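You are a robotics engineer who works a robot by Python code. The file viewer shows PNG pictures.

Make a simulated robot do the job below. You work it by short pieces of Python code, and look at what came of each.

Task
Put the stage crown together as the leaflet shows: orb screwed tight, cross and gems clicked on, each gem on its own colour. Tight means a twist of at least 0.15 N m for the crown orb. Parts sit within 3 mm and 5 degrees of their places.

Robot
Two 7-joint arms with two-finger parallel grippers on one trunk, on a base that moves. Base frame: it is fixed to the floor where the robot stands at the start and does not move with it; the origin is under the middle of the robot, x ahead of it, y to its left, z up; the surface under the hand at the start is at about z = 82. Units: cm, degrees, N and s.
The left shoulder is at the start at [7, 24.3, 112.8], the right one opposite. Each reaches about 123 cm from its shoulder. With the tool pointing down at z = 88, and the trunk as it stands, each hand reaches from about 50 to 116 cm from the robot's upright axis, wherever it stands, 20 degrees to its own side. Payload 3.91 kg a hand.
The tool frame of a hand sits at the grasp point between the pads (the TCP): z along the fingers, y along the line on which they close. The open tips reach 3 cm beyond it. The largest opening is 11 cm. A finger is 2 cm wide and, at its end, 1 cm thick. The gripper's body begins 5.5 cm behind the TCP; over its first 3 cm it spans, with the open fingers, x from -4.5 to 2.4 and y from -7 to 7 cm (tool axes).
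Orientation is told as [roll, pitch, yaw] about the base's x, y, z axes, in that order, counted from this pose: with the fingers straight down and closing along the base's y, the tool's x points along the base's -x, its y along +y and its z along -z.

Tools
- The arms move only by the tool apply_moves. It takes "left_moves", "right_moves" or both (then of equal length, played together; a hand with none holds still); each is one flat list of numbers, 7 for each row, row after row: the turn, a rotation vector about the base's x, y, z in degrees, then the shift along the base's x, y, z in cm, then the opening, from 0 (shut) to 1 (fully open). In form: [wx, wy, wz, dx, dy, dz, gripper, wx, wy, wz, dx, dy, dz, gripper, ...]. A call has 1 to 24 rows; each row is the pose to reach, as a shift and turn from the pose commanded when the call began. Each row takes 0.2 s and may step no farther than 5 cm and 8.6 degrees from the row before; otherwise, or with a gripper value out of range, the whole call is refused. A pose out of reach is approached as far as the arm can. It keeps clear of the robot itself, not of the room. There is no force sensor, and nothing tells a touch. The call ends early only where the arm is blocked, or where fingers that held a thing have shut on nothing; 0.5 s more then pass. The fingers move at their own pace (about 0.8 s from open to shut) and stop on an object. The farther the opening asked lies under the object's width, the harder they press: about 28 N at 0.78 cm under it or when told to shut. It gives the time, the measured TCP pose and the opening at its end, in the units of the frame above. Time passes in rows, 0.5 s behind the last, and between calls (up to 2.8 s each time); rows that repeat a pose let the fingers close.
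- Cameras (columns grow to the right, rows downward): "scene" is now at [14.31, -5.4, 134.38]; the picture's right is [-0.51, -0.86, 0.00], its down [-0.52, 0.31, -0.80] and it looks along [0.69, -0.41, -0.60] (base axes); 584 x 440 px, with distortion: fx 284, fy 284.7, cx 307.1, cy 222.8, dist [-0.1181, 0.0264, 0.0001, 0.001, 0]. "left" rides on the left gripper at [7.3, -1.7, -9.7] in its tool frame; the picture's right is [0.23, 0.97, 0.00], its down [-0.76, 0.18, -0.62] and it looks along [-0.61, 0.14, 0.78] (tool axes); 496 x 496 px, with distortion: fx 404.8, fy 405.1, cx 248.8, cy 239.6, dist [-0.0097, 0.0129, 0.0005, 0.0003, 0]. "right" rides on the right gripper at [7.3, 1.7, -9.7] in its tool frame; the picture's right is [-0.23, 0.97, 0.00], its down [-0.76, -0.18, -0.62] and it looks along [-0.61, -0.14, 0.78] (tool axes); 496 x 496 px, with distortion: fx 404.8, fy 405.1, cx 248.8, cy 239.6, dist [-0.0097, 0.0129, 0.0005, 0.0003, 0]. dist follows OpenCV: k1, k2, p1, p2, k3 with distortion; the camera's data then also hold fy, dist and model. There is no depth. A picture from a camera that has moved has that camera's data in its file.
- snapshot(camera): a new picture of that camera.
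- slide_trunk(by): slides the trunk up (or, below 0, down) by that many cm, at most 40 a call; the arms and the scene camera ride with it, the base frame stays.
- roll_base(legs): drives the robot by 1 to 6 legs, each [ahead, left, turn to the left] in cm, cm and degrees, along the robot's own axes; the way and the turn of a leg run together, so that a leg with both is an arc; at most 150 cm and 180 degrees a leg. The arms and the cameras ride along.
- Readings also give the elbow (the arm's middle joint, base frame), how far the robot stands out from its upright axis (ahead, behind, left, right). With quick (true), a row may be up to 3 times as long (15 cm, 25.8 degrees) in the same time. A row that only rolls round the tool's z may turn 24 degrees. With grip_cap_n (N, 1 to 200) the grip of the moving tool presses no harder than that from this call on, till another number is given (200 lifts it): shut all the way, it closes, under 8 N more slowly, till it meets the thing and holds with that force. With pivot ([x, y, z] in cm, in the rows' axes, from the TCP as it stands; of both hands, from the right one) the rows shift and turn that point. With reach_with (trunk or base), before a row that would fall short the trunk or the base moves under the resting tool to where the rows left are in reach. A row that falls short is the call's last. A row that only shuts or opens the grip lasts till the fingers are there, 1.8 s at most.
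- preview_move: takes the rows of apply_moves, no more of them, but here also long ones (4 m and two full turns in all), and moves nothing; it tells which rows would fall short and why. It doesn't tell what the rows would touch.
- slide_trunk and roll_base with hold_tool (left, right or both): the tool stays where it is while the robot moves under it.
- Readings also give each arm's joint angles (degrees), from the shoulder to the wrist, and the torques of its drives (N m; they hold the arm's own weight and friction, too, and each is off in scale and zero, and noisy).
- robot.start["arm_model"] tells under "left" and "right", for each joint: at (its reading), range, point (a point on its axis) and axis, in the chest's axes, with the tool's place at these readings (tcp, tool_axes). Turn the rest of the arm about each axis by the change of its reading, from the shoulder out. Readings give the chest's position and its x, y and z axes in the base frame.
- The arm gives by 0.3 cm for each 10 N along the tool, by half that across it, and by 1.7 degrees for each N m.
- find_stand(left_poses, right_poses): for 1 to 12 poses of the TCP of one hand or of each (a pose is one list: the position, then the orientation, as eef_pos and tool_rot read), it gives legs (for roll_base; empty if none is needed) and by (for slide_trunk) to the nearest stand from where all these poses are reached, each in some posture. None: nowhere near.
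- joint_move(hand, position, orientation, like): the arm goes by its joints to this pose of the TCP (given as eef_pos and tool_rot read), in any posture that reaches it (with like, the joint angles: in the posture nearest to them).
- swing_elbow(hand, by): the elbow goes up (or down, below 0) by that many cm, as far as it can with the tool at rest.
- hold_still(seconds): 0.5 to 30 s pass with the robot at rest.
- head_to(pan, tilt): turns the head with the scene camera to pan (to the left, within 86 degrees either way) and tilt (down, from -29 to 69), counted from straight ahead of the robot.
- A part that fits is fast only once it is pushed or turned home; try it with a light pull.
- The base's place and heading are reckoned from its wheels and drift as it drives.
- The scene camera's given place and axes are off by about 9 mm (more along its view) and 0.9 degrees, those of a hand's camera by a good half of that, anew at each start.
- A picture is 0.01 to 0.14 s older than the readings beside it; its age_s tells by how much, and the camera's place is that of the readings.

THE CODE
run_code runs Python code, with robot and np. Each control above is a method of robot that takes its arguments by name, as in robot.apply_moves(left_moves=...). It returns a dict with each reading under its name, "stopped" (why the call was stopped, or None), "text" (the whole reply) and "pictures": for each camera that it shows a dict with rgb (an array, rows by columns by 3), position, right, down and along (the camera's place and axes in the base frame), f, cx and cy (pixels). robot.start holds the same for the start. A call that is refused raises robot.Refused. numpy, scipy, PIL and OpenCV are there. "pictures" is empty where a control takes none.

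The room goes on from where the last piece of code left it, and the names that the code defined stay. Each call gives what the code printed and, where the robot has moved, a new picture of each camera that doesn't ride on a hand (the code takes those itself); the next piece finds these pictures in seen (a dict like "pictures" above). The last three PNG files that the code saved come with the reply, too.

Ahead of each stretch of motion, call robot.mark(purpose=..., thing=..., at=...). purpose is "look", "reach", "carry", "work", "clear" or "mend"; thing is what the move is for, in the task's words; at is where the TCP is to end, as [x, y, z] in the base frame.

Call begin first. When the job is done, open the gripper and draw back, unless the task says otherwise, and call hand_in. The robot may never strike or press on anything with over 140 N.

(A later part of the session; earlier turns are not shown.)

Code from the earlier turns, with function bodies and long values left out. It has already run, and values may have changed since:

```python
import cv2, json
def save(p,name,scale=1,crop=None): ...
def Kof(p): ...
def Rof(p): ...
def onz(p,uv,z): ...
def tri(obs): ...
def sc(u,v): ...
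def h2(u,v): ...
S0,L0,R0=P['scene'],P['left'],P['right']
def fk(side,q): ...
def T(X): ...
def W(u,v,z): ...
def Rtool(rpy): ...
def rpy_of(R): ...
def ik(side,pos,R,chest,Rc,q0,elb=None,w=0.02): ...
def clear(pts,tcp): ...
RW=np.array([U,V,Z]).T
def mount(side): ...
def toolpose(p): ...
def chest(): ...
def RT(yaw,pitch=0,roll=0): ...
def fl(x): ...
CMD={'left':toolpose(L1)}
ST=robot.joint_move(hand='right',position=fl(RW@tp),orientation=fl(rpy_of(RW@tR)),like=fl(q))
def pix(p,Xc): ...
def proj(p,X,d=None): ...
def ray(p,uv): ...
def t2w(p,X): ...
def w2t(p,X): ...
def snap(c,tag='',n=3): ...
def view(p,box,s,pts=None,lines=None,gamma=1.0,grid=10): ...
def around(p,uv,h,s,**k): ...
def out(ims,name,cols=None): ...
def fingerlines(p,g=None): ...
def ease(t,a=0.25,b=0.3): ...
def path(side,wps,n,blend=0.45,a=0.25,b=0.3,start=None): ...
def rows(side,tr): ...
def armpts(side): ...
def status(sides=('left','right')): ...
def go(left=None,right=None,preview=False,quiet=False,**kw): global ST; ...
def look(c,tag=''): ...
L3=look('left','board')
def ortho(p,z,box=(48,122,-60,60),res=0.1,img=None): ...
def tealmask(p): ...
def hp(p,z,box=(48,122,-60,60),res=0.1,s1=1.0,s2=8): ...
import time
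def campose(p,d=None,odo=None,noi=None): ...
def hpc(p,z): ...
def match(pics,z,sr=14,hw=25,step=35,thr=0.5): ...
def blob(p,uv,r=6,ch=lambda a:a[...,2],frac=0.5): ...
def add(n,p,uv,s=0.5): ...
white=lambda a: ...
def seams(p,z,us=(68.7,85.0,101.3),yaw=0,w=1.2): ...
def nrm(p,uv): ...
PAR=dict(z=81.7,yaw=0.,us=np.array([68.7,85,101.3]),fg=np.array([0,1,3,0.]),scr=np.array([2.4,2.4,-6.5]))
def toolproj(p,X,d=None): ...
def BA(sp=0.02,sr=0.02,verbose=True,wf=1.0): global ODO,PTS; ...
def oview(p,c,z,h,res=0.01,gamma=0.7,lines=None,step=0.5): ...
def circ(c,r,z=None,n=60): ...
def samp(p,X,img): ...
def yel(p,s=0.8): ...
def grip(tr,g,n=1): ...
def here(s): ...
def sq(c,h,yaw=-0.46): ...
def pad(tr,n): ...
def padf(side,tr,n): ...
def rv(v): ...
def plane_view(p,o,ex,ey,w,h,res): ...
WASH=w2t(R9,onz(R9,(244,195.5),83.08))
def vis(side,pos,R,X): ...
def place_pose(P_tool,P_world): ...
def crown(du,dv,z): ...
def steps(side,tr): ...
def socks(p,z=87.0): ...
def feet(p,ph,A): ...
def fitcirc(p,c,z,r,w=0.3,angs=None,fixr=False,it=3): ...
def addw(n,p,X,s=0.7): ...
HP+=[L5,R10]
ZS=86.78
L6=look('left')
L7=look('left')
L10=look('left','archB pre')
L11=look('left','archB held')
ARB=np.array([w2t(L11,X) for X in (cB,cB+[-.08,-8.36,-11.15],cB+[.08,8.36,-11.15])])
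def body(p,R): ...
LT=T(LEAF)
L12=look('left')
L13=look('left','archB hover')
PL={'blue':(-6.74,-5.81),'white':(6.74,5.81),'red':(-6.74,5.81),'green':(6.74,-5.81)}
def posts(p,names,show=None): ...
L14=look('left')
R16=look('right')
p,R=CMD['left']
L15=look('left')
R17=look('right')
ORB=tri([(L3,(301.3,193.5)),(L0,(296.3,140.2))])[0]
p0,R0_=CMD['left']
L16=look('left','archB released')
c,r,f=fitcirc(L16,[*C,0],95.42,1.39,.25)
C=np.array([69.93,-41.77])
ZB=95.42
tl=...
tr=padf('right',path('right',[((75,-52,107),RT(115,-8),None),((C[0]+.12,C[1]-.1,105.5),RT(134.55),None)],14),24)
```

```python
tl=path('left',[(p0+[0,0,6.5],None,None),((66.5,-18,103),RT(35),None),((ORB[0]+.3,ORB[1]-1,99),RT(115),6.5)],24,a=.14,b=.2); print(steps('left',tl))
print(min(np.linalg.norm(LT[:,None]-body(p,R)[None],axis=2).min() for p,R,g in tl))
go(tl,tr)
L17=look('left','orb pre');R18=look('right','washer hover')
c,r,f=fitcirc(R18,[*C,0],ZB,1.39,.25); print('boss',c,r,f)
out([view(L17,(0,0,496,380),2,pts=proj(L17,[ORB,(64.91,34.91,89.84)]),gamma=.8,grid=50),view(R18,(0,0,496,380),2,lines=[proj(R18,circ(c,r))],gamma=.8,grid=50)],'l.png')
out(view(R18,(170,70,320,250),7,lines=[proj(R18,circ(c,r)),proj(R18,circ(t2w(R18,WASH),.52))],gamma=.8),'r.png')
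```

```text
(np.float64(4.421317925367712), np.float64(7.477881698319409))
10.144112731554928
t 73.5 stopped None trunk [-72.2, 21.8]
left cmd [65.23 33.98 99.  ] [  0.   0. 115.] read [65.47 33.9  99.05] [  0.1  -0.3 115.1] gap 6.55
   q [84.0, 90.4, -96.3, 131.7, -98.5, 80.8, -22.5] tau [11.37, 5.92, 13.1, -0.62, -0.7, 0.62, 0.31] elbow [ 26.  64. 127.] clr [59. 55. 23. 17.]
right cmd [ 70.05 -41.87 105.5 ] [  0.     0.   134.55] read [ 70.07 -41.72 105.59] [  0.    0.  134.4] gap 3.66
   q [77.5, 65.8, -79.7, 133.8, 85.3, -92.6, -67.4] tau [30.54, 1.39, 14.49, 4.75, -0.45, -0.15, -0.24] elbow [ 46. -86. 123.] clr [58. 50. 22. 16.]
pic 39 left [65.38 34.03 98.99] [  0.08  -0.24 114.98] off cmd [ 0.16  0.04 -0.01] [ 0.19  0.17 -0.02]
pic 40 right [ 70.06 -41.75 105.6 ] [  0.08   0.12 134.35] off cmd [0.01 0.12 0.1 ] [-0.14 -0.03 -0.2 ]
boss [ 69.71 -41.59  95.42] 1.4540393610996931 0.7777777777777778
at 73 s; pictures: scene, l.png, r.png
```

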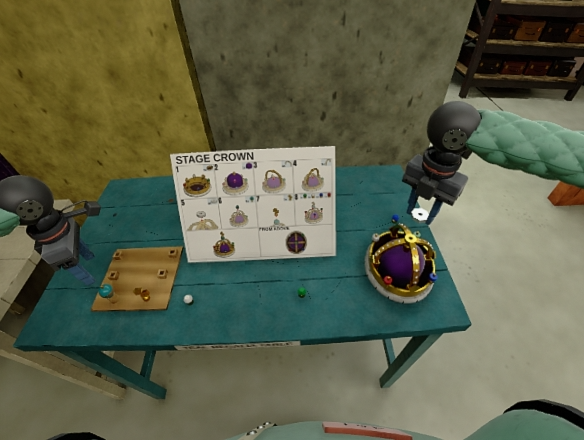

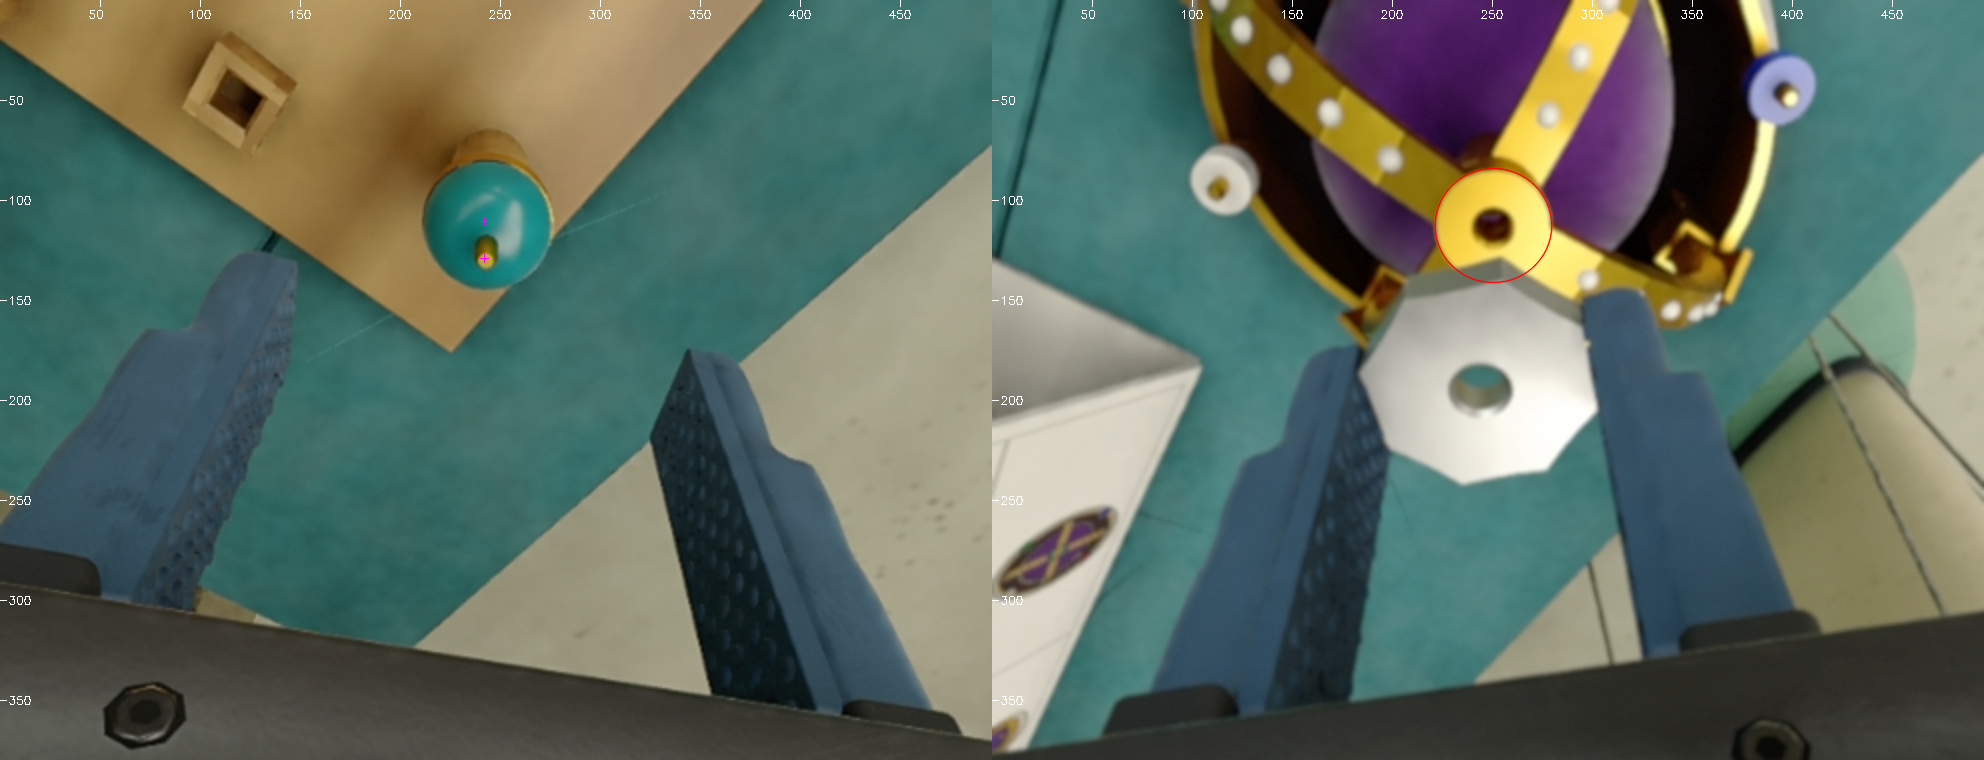

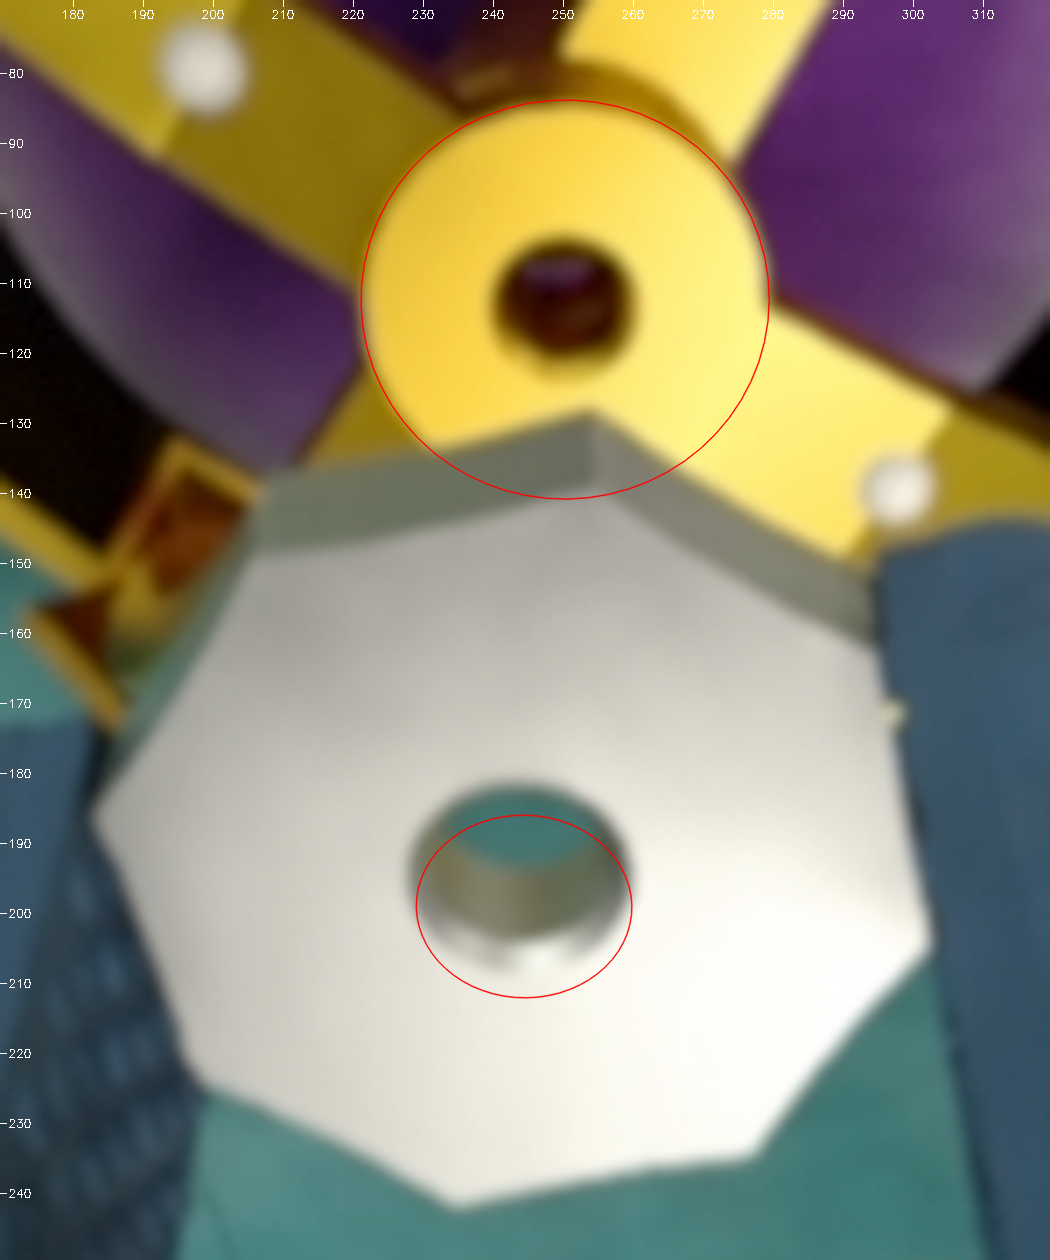

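```python
ims=[]
for p,ns in ((L6,['white','blue']),(L7,['white','blue']),(L12,['white','green']),(L13,['white','green']),(L15,['white','green']),(R18,['white','blue'])):
    for n,c in posts(p,ns,ims if p is R18 else None).items(): addw(n,p,c,.5)
c=fitcirc(R18,[*C,0],ZB,1.39,.25)[0]; addw('bossC',R18,c,.7); addw('bossC',L16,fitcirc(L16,[*C,0],ZB,1.39,.25)[0],.7); addw('green',L16,posts(L16,['green'])['green'],.5)
add('bd2',L17,(225.3,176.3),.8);add('bd2',L11,(458.5,254.7),.8)
for p,q in [(L3,(303.9,208.8)),(L10,(488.6,193.6)),(L0,(297.7,150)),(L17,(243.2,130.3))]: add('opeg',p,q,.8)
def tealmask(p):
    a=cv2.GaussianBlur(p['rgb'].astype(np.float32),(0,0),1); r,g,b=a[...,0],a[...,1],a[...,2]
    m=((g>1.3*r)&(g>0.93*b)&(b>0.75*g)).astype(np.uint8)
    m=cv2.morphologyEx(m,cv2.MORPH_CLOSE,np.ones((5,5),np.uint8))
    return cv2.erode(m,np.ones((7,7),np.uint8),borderValue=0)
HP+=[L7,L10,L11,L12,L13,L15,L16,L17,R18]; TR=match(HP,82.2,sr=6); SEAM=sum([seams(p,82.2,PAR['us'],PAR['yaw'],0.7) for p in HP],[])
TR=[t for t in TR if abs(onz(*t[0],82.2)[1])<54 and 55<onz(*t[0],82.2)[0]<115]
t0=time.time();BA(sp=0.06,sr=0.06);print(time.time()-t0)
out(ims,'o.png')
```

```text
21 white [ 76.79 -35.98  88.4 ] d [0.07 0.04 0.  ] 0.954 0.98
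  21 blue [ 63.16 -47.45  88.4 ] d [0.02 0.08 0.  ] 0.966 0.93
  23 white [ 76.68 -36.03  88.4 ] d [-0.03 -0.01  0.  ] 0.953 0.91
  23 blue [ 63.1  -47.54  88.4 ] d [-0.04 -0.01  0.  ] 0.962 0.97
  31 white [ 76.7 -36.   88.4] d [-0.02  0.01  0.  ] 0.953 0.97
  31 green [ 76.55 -47.58  88.4 ] d [-0.07  0.05  0.  ] 0.929 0.78
  32 white [ 76.73 -36.11  88.4 ] d [ 0.02 -0.1   0.  ] 0.955 0.95
  32 green [ 76.6  -47.68  88.4 ] d [-0.02 -0.05  0.  ] 0.926 0.85
  36 white [ 76.78 -36.07  88.4 ] d [ 0.07 -0.05  0.  ] 0.949 0.89
  36 green [ 76.66 -47.67  88.4 ] d [ 0.04 -0.04  0.  ] 0.946 0.96
  40 white [ 76.68 -35.91  88.4 ] d [-0.04  0.11  0.  ] 0.983 0.96
  40 blue [ 62.98 -47.49  88.4 ] d [-0.17  0.03  0.  ] 1.011 0.93
  38 green [ 76.66 -47.55  88.4 ] d [0.03 0.08 0.  ] 0.947 0.93
{'left': array([ 0.26,  0.25,  0.29,  0.08, -0.13, -0.44]), 'right': array([ 0.18,  0.04,  0.25,  0.13, -0.1 , -0.08]), 'scene': array([ 0., -0., -0.,  0.,  0.,  0.])} 
sd [0.02 0.1  0.12 0.07 0.05 0.05 0.02 0.1  0.12 0.07 0.06 0.05 0.6  0.6  0.6  0.6  0.6  0.6 ] 
odo [-0.02  0.22 -0.23] {'z': np.float64(82.1065631930785), 'yaw': np.float64(-0.009704226870304047), 'us': array([ 68.66,  84.88, 101.18]), 'fg': array([0.06, 0.96, 2.71, 0.07]), 'scr': array([ 2.4 ,  2.51, -6.64])} sd 0.1518407077368172 [0.04 0.01 0.16 0.01]
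track med 0.17494517040284407 seam rms 0.2703288086725672 fing [-0.09 -0.33 -0.09  0.62  0.34 -0.09 -0.21 -1.4  -0.15 -0.01  0.52  0.45 -0.23 -0.31 -0.79  0.19  0.54  0.72  0.38  0.12  0.66 -0.85  1.07 -0.56
  0.01  0.55  0.32  1.43 -0.41 -0.02 -0.57 -0.33 -0.06 -0.78  0.53  0.29] [ 1.59  0.82 -0.16 -1.37 -1.35  0.13  0.26] [ 0.34 -0.16 -1.55 -0.12  0.39 -0.12 -1.25  0.41]
a0 [71.74 22.78 87.92] [0.01 0.01]
a1 [71.74 23.29 89.21] [0. 0.]
a2 [71.75 24.08 90.38] [0.04 0.03]
a3 [71.74 25.09 91.48] [0.01 0.01]
a4 [71.77 26.32 92.27] [0.03 0.02]
a5 [71.77 27.71 92.83] [0.16 0.11]
a6 [71.83 33.   92.82] [0.05 0.04]
a7 [71.86 34.42 92.22] [0.02 0.01]
b2 [78.7  22.99 90.93] [0.05 0.03]
b3 [78.72 24.23 92.03] [0.08 0.05 0.05]
b4 [78.73 25.71 92.95] [0.09 0.06]
b5 [78.75 27.37 93.57] [0.11 0.07]
b6 [78.82 33.21 93.57] [0.1  0.07]
b7 [78.86 34.92 92.89] [0.08 0.05]
knob [108.57 -22.72  92.5 ] [0.08 0.22]
bd1 [61.75 20.03 82.66] [0.41 0.48]
bd2 [61.91 40.92 82.84] [0.31 0.31 0.58 0.23]
bossA [71.8  30.38 93.12] [0.26 0.35]
bossB [78.82 30.32 93.86] [0.63 0.31 0.3 ]
c1 [65.09 25.05 87.96] [0.09 0.16]
c2 [64.47 25.03 88.01] [0.11 0.2 ]
c3 [64.39 26.95 87.83] [0.05 0.08]
c4 [65.1  27.79 87.04] [0.1  0.19 0.14]
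c5 [64.49 27.77 87.11] [0.11 0.23 0.13]
c6 [65.09 24.15 85.35] [0.04 0.07]
c7 [64.45 24.18 87.04] [0.02 0.03]
c8 [65.16 27.7  85.4 ] [0.14 0.23]
h1 [78.22 38.2  84.23] [0.18 0.28]
h2 [77.81 37.76 82.89] [0.04 0.05]
w1 [106.14 -40.91  82.98] [0.35 0.6 ]
w2 [107.73 -41.    82.88] [0.03 0.04]
w3 [108.75 -42.19  82.97] [0.62 1.03]
blue [ 63.1  -47.51  88.32] [0.24 0.24 0.46 0.44 0.61]
white [ 76.77 -35.94  88.31] [0.44 0.69 0.46 0.44 0.5  0.08 0.44 0.47 0.67]
green [ 76.59 -47.61  88.4 ] [0.36 0.54 0.08 0.31 0.1  0.45 0.15]
red [ 63.15 -35.82  88.36] [0.33 0.63]
sF [ 78.37 -41.81  86.59] [0.91 0.81 1.03 0.74]
sN [ 61.46 -41.65  86.56] [0.46 0.37 0.35]
sR [ 69.82 -48.89  86.74] [0.13 0.24]
sL [ 69.89 -34.63  86.86] [0.01 0.03]
p0 [ 69.9  -49.27  93.32] [0.14 0.07]
p1 [ 69.9  -48.76  94.62] [0.21 0.1 ]
p2 [ 69.89 -47.97  95.77] [0.05 0.02]
bossC [ 69.84 -41.67  95.55] [0.16 0.08]
opeg [64.84 34.92 89.75] [0.41 0.49 0.77 0.41]
4 left [-0.03 -0.02  0.   -0.02  0.04 -0.01]
7 right [ 0.02  0.02 -0.03  0.01 -0.01 -0.01]
19 right [ 0.    0.03 -0.04 -0.02  0.02 -0.04]
16 right [ 0.04 -0.03  0.02 -0.01 -0.02 -0.  ]
-2 right [ 0.01  0.04 -0.04  0.04  0.02  0.02]
1 right [ 0.02  0.01  0.    0.   -0.   -0.01]
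31 left [ 0.01 -0.01  0.09  0.   -0.04  0.01]
32 left [-0.02  0.07  0.08  0.04 -0.01  0.  ]
28 left [ 0.06 -0.03 -0.02 -0.03 -0.04 -0.02]
-1 left [-0.01 -0.04  0.   -0.02  0.01 -0.04]
10 right [-0.02 -0.01 -0.06 -0.01  0.03  0.01]
3 right [ 0.03 -0.01 -0.04 -0.   -0.01 -0.  ]
6 left [-0.02  0.03  0.02  0.04  0.02  0.02]
30 left [-0.13  0.07  0.    0.03  0.03  0.01]
38 left [-0.04 -0.05  0.02 -0.02  0.    0.01]
36 left [-0.05  0.05  0.03  0.01  0.   -0.  ]
14 right [ 0.01 -0.01 -0.02 -0.01  0.01 -0.  ]
18 left [-0.05 -0.11  0.07 -0.01  0.02 -0.01]
23 left [ 0.04  0.03  0.01  0.01 -0.01 -0.02]
40 right [ 0.05  0.01 -0.06  0.   -0.02 -0.  ]
39 left [ 0.02  0.01 -0.03 -0.   -0.01  0.01]
15 left [ 0.02 -0.02  0.   -0.   -0.   -0.  ]
21 left [-0.02 -0.02  0.01 -0.    0.    0.02]
3.399402141571045
at 73 s; pictures: o.png
```

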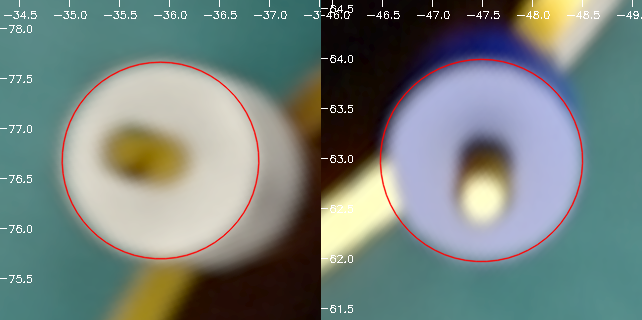

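```python
C=np.array([69.90,-41.72]); ZP=88.34; ZS=86.72; ZB=95.38; ZT=82.12
def tool_on(p,uv,zt):
    o,d=ray(p,uv); o_=w2t(p,o); d_=w2t(p,o+d)-o_; return o_+d_*(zt-o_[2])/d_[2]
V9=[(254.3,138.7),(302.5,204),(277.5,234.7),(235,242.6),(198,224),(182.7,186.3),(206,149.3)]
for zt in (2.1,2.3):
    X=np.array([tool_on(R18,q,zt) for q in V9]); cc=tool_on(R18,(243.9,194.8),zt); print(zt,cc,np.linalg.norm(X-cc,axis=1),toolproj(R18,X[0]+[0,0,.7]))
WASH=tool_on(R18,(243.9,194.8),2.27)
tgt=np.array([69.85,-41.69,ZB]); R=CMD['right'][1]
x,Rm=toolpose(R18); off=(x+[.05,.01,-.06]-CMD['right'][0])*[.6,.6,0]
p=tgt-Rm@(WASH+[0,0,.7])-off; print(p,off)
go(right=path('right',[(p+[0,0,3],None,None),(p+[0,0,.35],None,None)],7,b=.6))
R19=look('right','washer low'); posts(R19,['white','blue']); print(t2w(R19,WASH+[0,0,.7]))
out([view(R19,(0,0,496,380),2,lines=[proj(R19,circ(tgt,1.4))],gamma=.8,grid=50),view(R19,(215,165,275,225),12,lines=[proj(R19,circ(tgt,.53))],gamma=.8)],'r.png')
```

```text
2.1 [ 0.02 -0.02  2.1 ] [2.04 2.04 2.08 2.1  2.05 2.06 2.03] [[254.12 129.39]]
2.3 [-0.1  -0.05  2.3 ] [2.08 2.07 2.12 2.13 2.08 2.09 2.07] [[254.12 129.54]]
[ 69.84 -41.85  98.35] [0.04 0.08 0.  ]
t 75.1 stopped None trunk [-72.2, 21.8]
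right cmd [ 69.84 -41.85  98.7 ] [  0.     0.   134.55] read [ 69.84 -41.66  98.7 ] [  0.1   0.  134.4] gap 3.66
   q [73.1, 65.6, -84.0, 132.9, 78.3, -87.7, -67.7] tau [30.11, 4.28, 14.56, 6.62, -0.4, -0.05, -0.28] elbow [ 46. -87. 121.] clr [58. 49. 19. 14.]
pic 41 right [ 69.71 -41.95  98.66] [  0.15   0.01 134.41] off cmd [-0.13 -0.09 -0.04] [-0.11  0.1  -0.14]
  41 white [ 76.61 -36.07  88.34] d [-0.07 -0.1   0.  ] 0.977 0.97
  41 blue [ 62.92 -47.65  88.34] d [-0.19 -0.18  0.  ] 0.997 0.9
[ 69.68 -41.86  95.69]
at 75 s; pictures: scene, r.png
```

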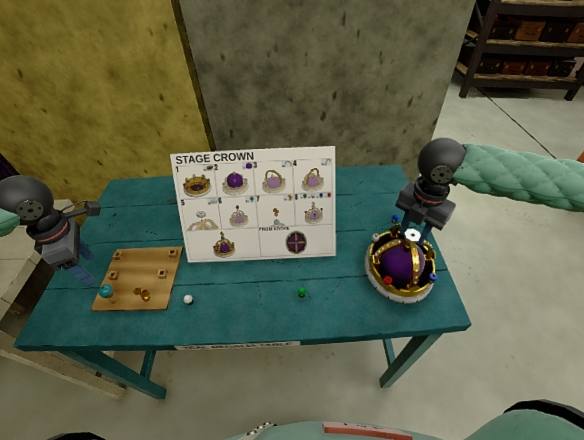

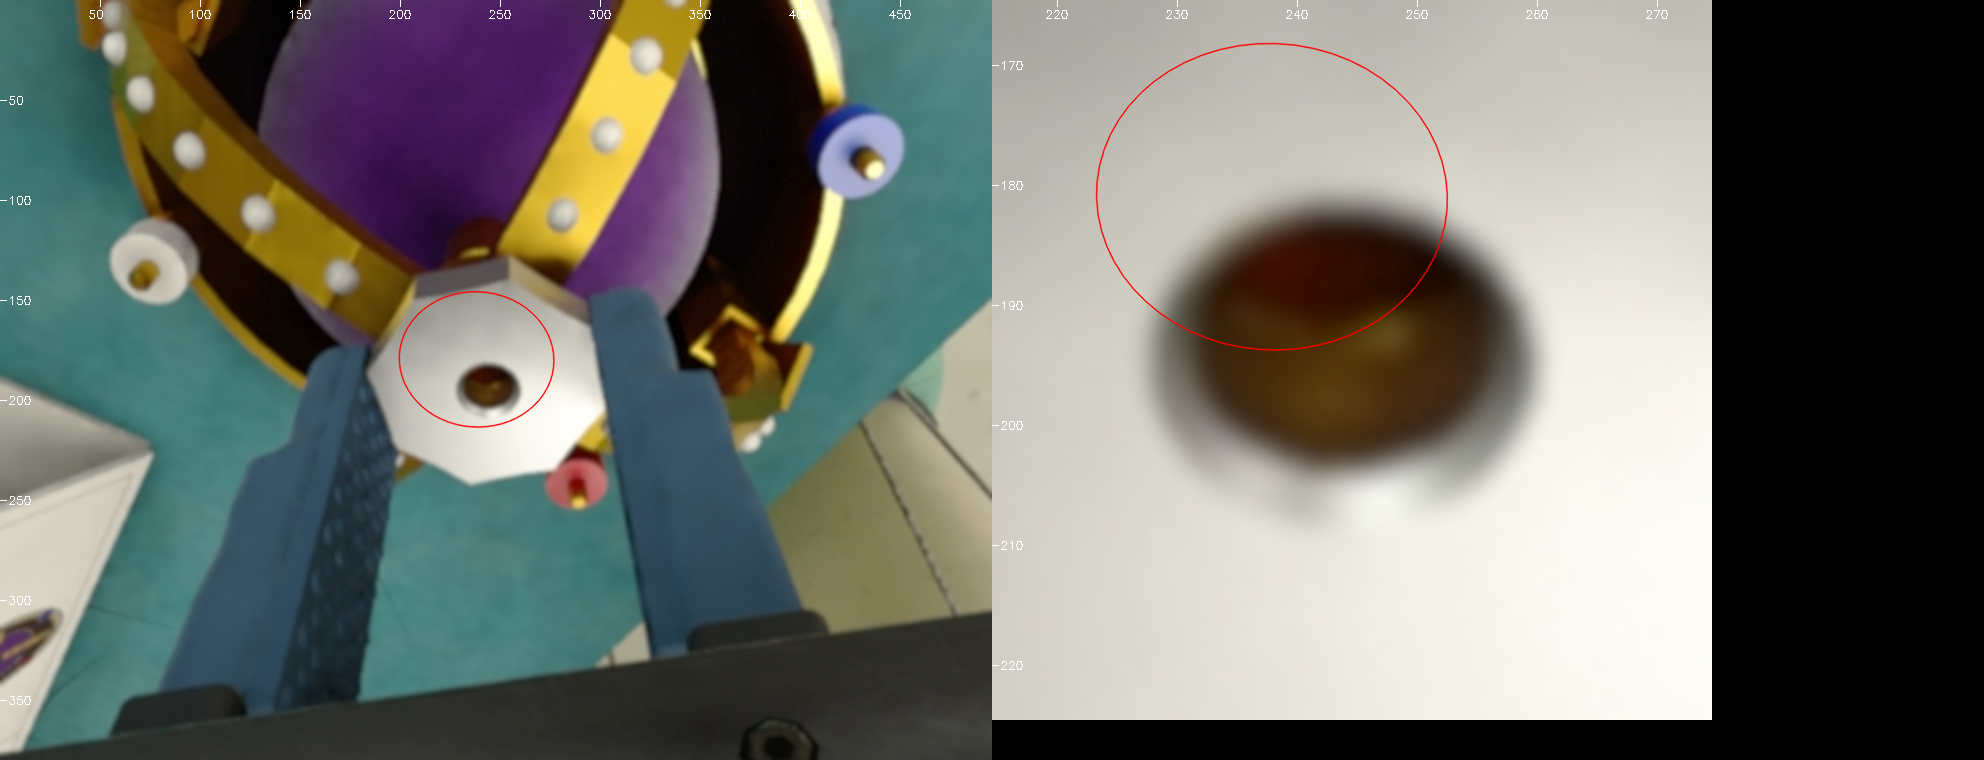

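```python
pb_=onz(R19,blob(R19,(170.5,138),11,white,.4),ZB-.3); pa_=onz(R19,blob(R19,(281,107),11,white,.4),ZB-1.04); print(pb_-[2.92,-.02,0],pa_+[.02,2.64,0])
p,R=CMD['right']
go(right=path('right',[(p+[0.03,0.02,-.45],None,None)],3,b=.6))
R20=look('right','washer down'); posts(R20,['white','blue']); print(t2w(R20,WASH+[0,0,.7]))
pb_=onz(R20,blob(R20,(169,143),11,white,.4),ZB-.3); pa_=onz(R20,blob(R20,(281,112),11,white,.4),ZB-1.04); print(pb_-[2.92,-.02,0],pa_+[.02,2.64,0])
out([view(R20,(0,0,496,380),2,gamma=.8,pts=V9,grid=50),view(R20,(215,165,275,225),12,gamma=.6)],'r.png')
```

```text
[ 69.72 -41.79  95.08] [ 69.78 -41.87  94.34]
t 76.1 stopped None trunk [-72.2, 21.8]
right cmd [ 69.87 -41.83  98.25] [  0.     0.   134.55] read [ 69.95 -41.85  98.43] [ -0.1   0.  134.3] gap 3.66
   q [72.9, 65.7, -84.0, 132.7, 78.0, -87.5, -67.9] tau [27.26, 3.91, 11.68, 5.66, -0.25, -0.14, -0.33] elbow [ 46. -86. 120.] clr [58. 49. 19. 14.]
pic 42 right [ 69.9  -42.    98.52] [ -0.04   0.01 134.4 ] off cmd [ 0.03 -0.16  0.27] [ 0.02 -0.03 -0.15]
  42 white [ 76.72 -35.95  88.34] d [0.04 0.01 0.  ] 0.982 0.95
  42 blue [ 62.96 -47.62  88.34] d [-0.15 -0.14  0.  ] 1.001 0.9
[ 69.87 -41.9   95.55]
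[ 69.84 -41.72  95.08] [ 69.88 -41.82  94.34]
at 76 s; pictures: scene, r.png
```

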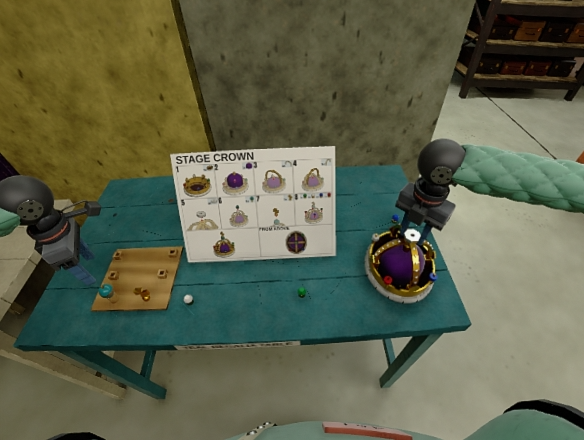

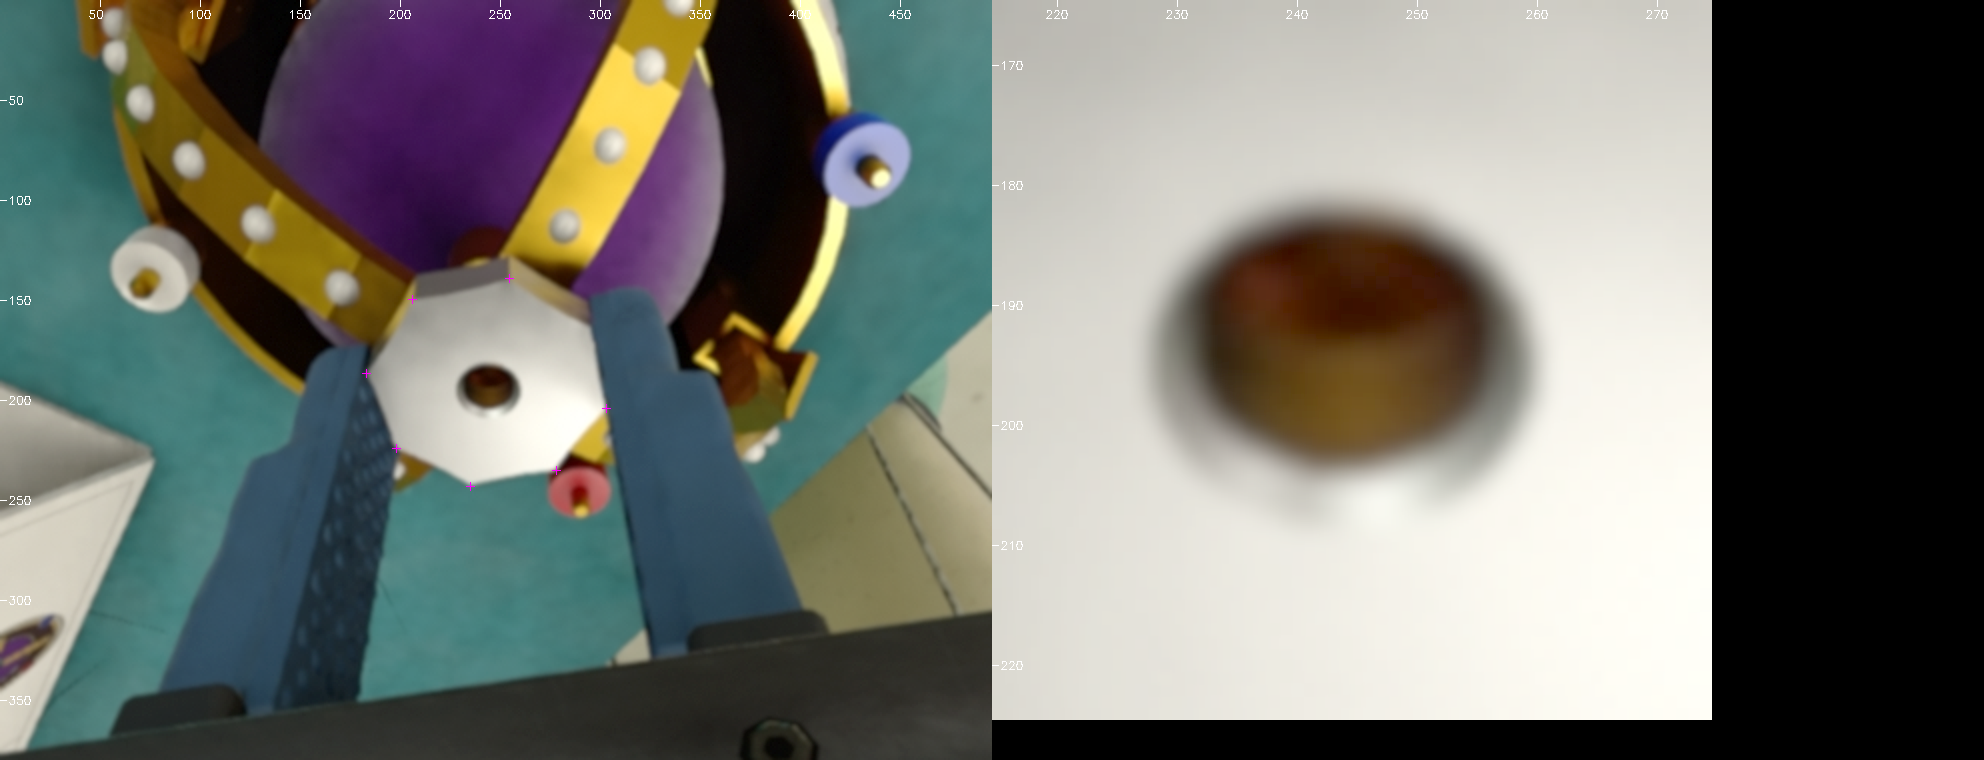

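```python
ORB=tri([(L3,(301.3,193.5)),(L0,(296.3,140.2)),(L17,(243.6,110.8))]); print(ORB); ORB=ORB[0]
p,R=CMD['right']
yawM=125; dM=np.array([np.cos(np.radians(yawM)),np.sin(np.radians(yawM)),0])
for pos,yaw,pit in [(np.array([*C,100.])-17*dM,yawM,-52),(np.array([*C,101.])-17*dM,yawM,-50)]:
    q,e,pts=ik('right',RW@pos,RW@RT(yaw,pit),*chest(),np.array(ST['right_joint angles']),elb=122)
    print(pos,vis('right',pos,RT(yaw,pit),[[*C,96],[*C,101],[*C,93],crown(*PL['white'],ZP),crown(*PL['blue'],ZP)]).tolist(),q.round(0),e.round(2),T(pts[3]),T(pts[5]),'cam',pos+RT(yaw,pit)@[7.3,1.7,-9.7])
```

```text
(array([64.86, 34.95, 87.28]), [0.07, 0.1, 0.05])
[ 79.65 -55.65 100.  ] [[271.0, 177.0], [283.0, 246.0], [263.0, 136.0], [140.0, 103.0], [380.0, 35.0]] [  74.   69.  -87.   97.  135.  -89. -104.] 0.0 [ 43.2  -87.2  121.93] [ 88.24 -67.91 111.7 ] cam [ 85.22 -66.56 100.22]
[ 79.65 -55.65 101.  ] [[270.0, 172.0], [282.0, 240.0], [263.0, 131.0], [142.0, 100.0], [378.0, 32.0]] [  73.   70.  -85.   98.  133.  -89. -102.] 0.0 [ 42.85 -87.35 121.94] [ 88.   -67.57 113.22] cam [ 85.21 -66.55 101.64]
at 76 s; pictures: none, as the robot has not moved
```

```python
MON=(np.array([*C,99.])-16.5*dM,RT(yawM,-52))
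robot.mark(purpose='clear',thing='washer',at=fl(RW@MON[0]))
p1=p+[-0.02,0.06,0.15]
go(right=[(p1,R,0),(p1,R,6.0)],quiet=True)
R21=look('right','washer released')
out([view(R21,(0,0,496,380),2,gamma=.8,pts=V9,grid=50),view(R21,(215,165,275,225),12,gamma=.6)],'r.png')
gO=np.array([ORB[0]-.08,ORB[1]-.02,88.9])
robot.mark(purpose='reach',thing='crown orb',at=fl(RW@gO))
tr=path('right',[(p1+[0,0,4]-1*dM,None,7),(MON[0],MON[1],11)],13); print(steps('right',tr))
tl=grip(path('left',[(gO+[0,0,5],RT(125),6),(gO,None,5.5)],13,b=.5),0)
go(tl,pad(tr,14))
L18=look('left','orb held');R22=look('right','monitor')
out([view(L18,(130,100,370,300),4,gamma=.8,pts=proj(L18,[ORB,PTS['opeg']]),grid=20),view(R22,(0,0,496,380),2,gamma=.8,grid=50)],'l.png')
```

```text
pic 43 right [ 69.85 -41.97  98.4 ] [  0.03   0.05 134.34] off cmd [-0.  -0.2  0. ] [-0.06 -0.01 -0.21]
(np.float64(2.01384760267373), np.float64(6.587097079681068))
t 81.3 stopped None trunk [-72.2, 21.8]
left cmd [64.78 34.93 88.9 ] [  0.   0. 125.] read [64.72 35.01 88.92] [  0.    0.  125.1] gap 3.34
   q [75.5, 88.5, -100.6, 128.0, -106.5, 70.4, -12.2] tau [12.11, 12.66, 11.32, 1.11, -0.48, 0.66, 0.26] elbow [ 27.  64. 126.] clr [59. 53. 21. 16.]
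right cmd [ 79.36 -55.24  99.  ] [  0. -52. 125.] read [ 79.51 -55.31  99.02] [ -0.4 -52.  125.4] gap 10.78
   q [65.5, 69.3, -76.8, 98.4, 131.5, -89.7, -101.2] tau [32.98, 12.03, 16.1, 6.08, 0.31, -0.27, -0.11] elbow [ 42. -88. 119.] clr [59. 57. 36. 26.]
pic 44 left [64.76 34.97 88.97] [  0.09   0.07 125.  ] off cmd [-0.02  0.04  0.07] [-0.11  0.03  0.  ]
pic 45 right [ 79.36 -55.35  98.97] [ -0.4  -52.02 125.56] off cmd [-0.   -0.11 -0.03] [ 0.15 -0.19  0.25]
at 81 s; pictures: scene, r.png, l.png
```

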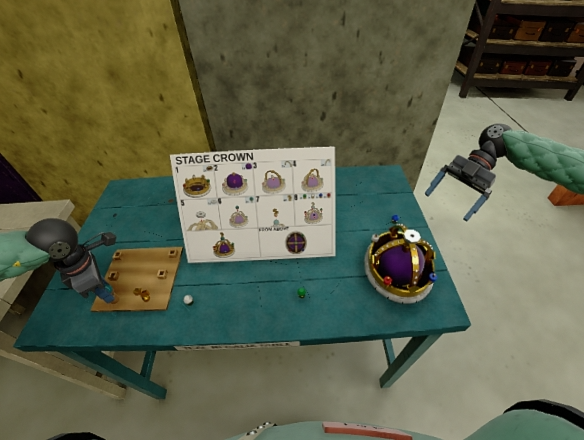

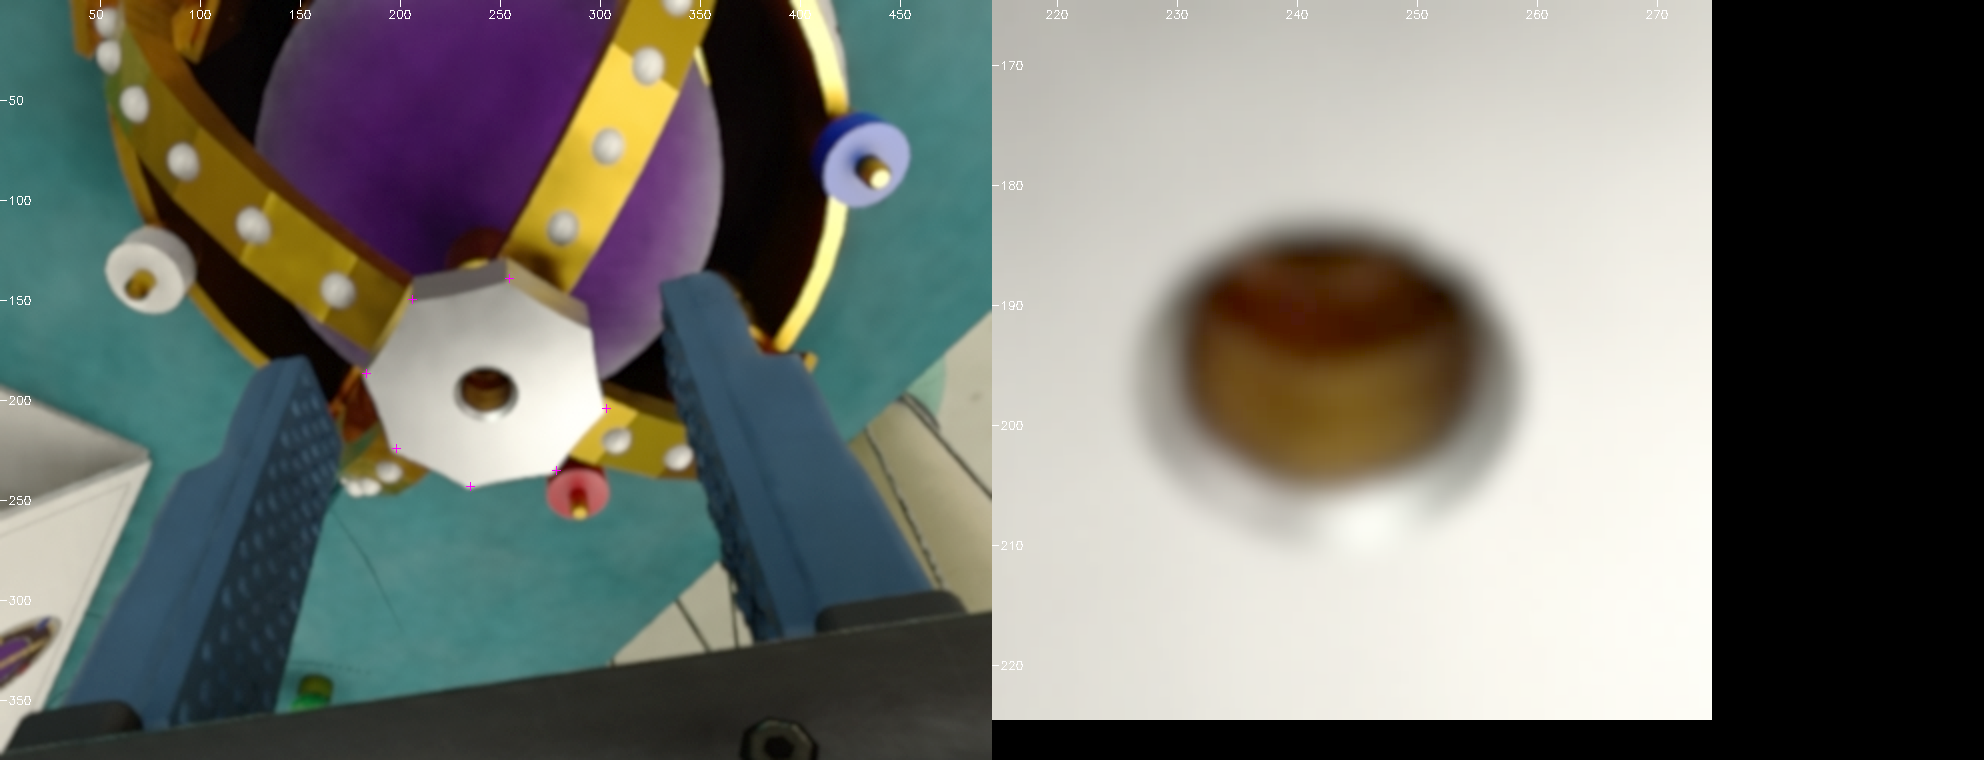

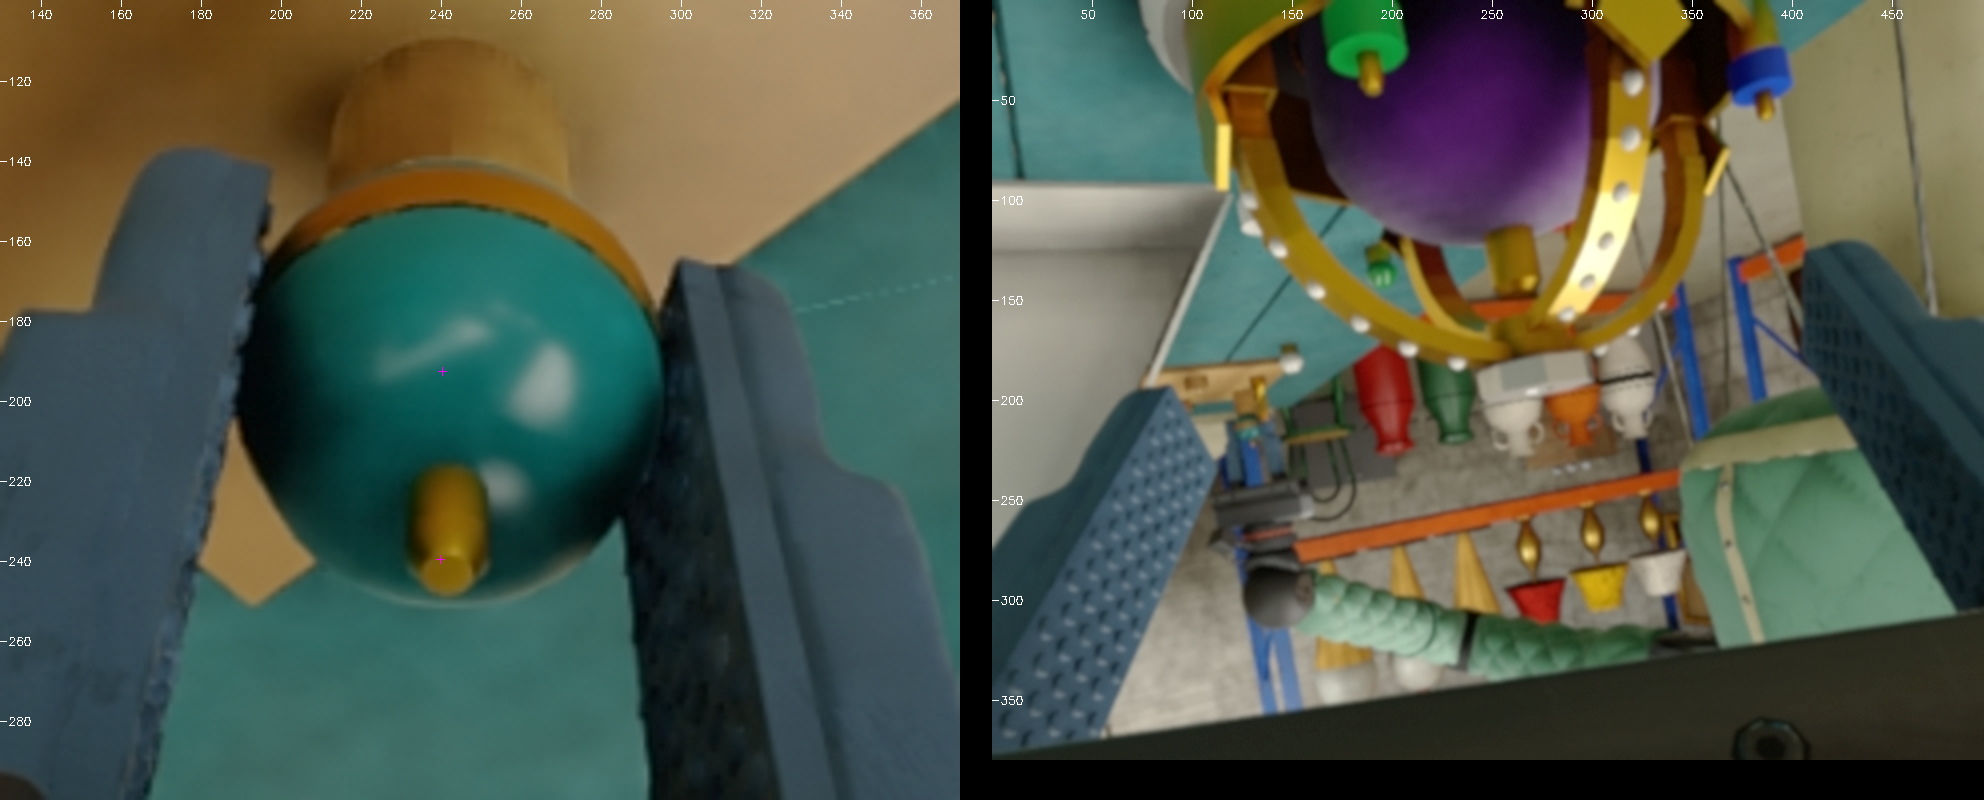

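```python
oc=tool_on(L18,(242,195),1.66); op=tool_on(L18,(241.4,243.6),-0.85); print(oc,op)
p0=CMD['left'][0]; WC=np.array([69.87,-41.76])
robot.mark(purpose='carry',thing='crown orb',at=fl(W(*WC,100)))
tl=path('left',[(p0+[0,0,9],None,None),((66,-10,106),RT(190),None),((*WC,106),RT(230),None)],24,a=.18,b=.22); print(steps('left',tl))
print(min(np.linalg.norm(LT[:,None]-body(p,R)[None],axis=2).min() for p,R,g in tl))
go(tl,preview=True)
go(tl)
L19=look('left','orb hover');R23=look('right','orb hover')
out([view(L19,(0,0,496,380),2,gamma=.8,pts=[(242,195),(241.4,243.6)],grid=50),view(R23,(200,150,370,350),5,gamma=.8,grid=20)],'l.png')
```

```text
[ 0.01 -0.    1.66] [ 0.01  0.03 -0.85]
(np.float64(4.61423458615007), np.float64(7.320938160378828))
8.000456191763861
every row is in reach
t 87.0 stopped None trunk [-72.2, 21.8]
left cmd [ 69.87 -41.76 106.  ] [   0.    0. -130.] read [ 69.91 -41.7  106.14] [  -0.1    0.2 -130.2] gap 3.34
   q [87.8, 2.5, -90.1, 104.9, -92.7, 90.5, 152.5] tau [39.44, 1.9, 17.15, -1.26, -0.56, 0.63, 0.23] elbow [ 76.   8. 126.] clr [11. 11. 13. 16.]
pic 46 left [ 70.   -41.77 106.08] [  -0.22    0.21 -130.5 ] off cmd [ 0.13 -0.01  0.08] [ 0.3   0.03 -0.5 ]
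pic 47 right [ 79.23 -55.47  98.94] [ -0.41 -52.19 125.52] off cmd [-0.13 -0.23 -0.06] [ 0.3 -0.1  0.2]
at 87 s; pictures: scene, l.png
```

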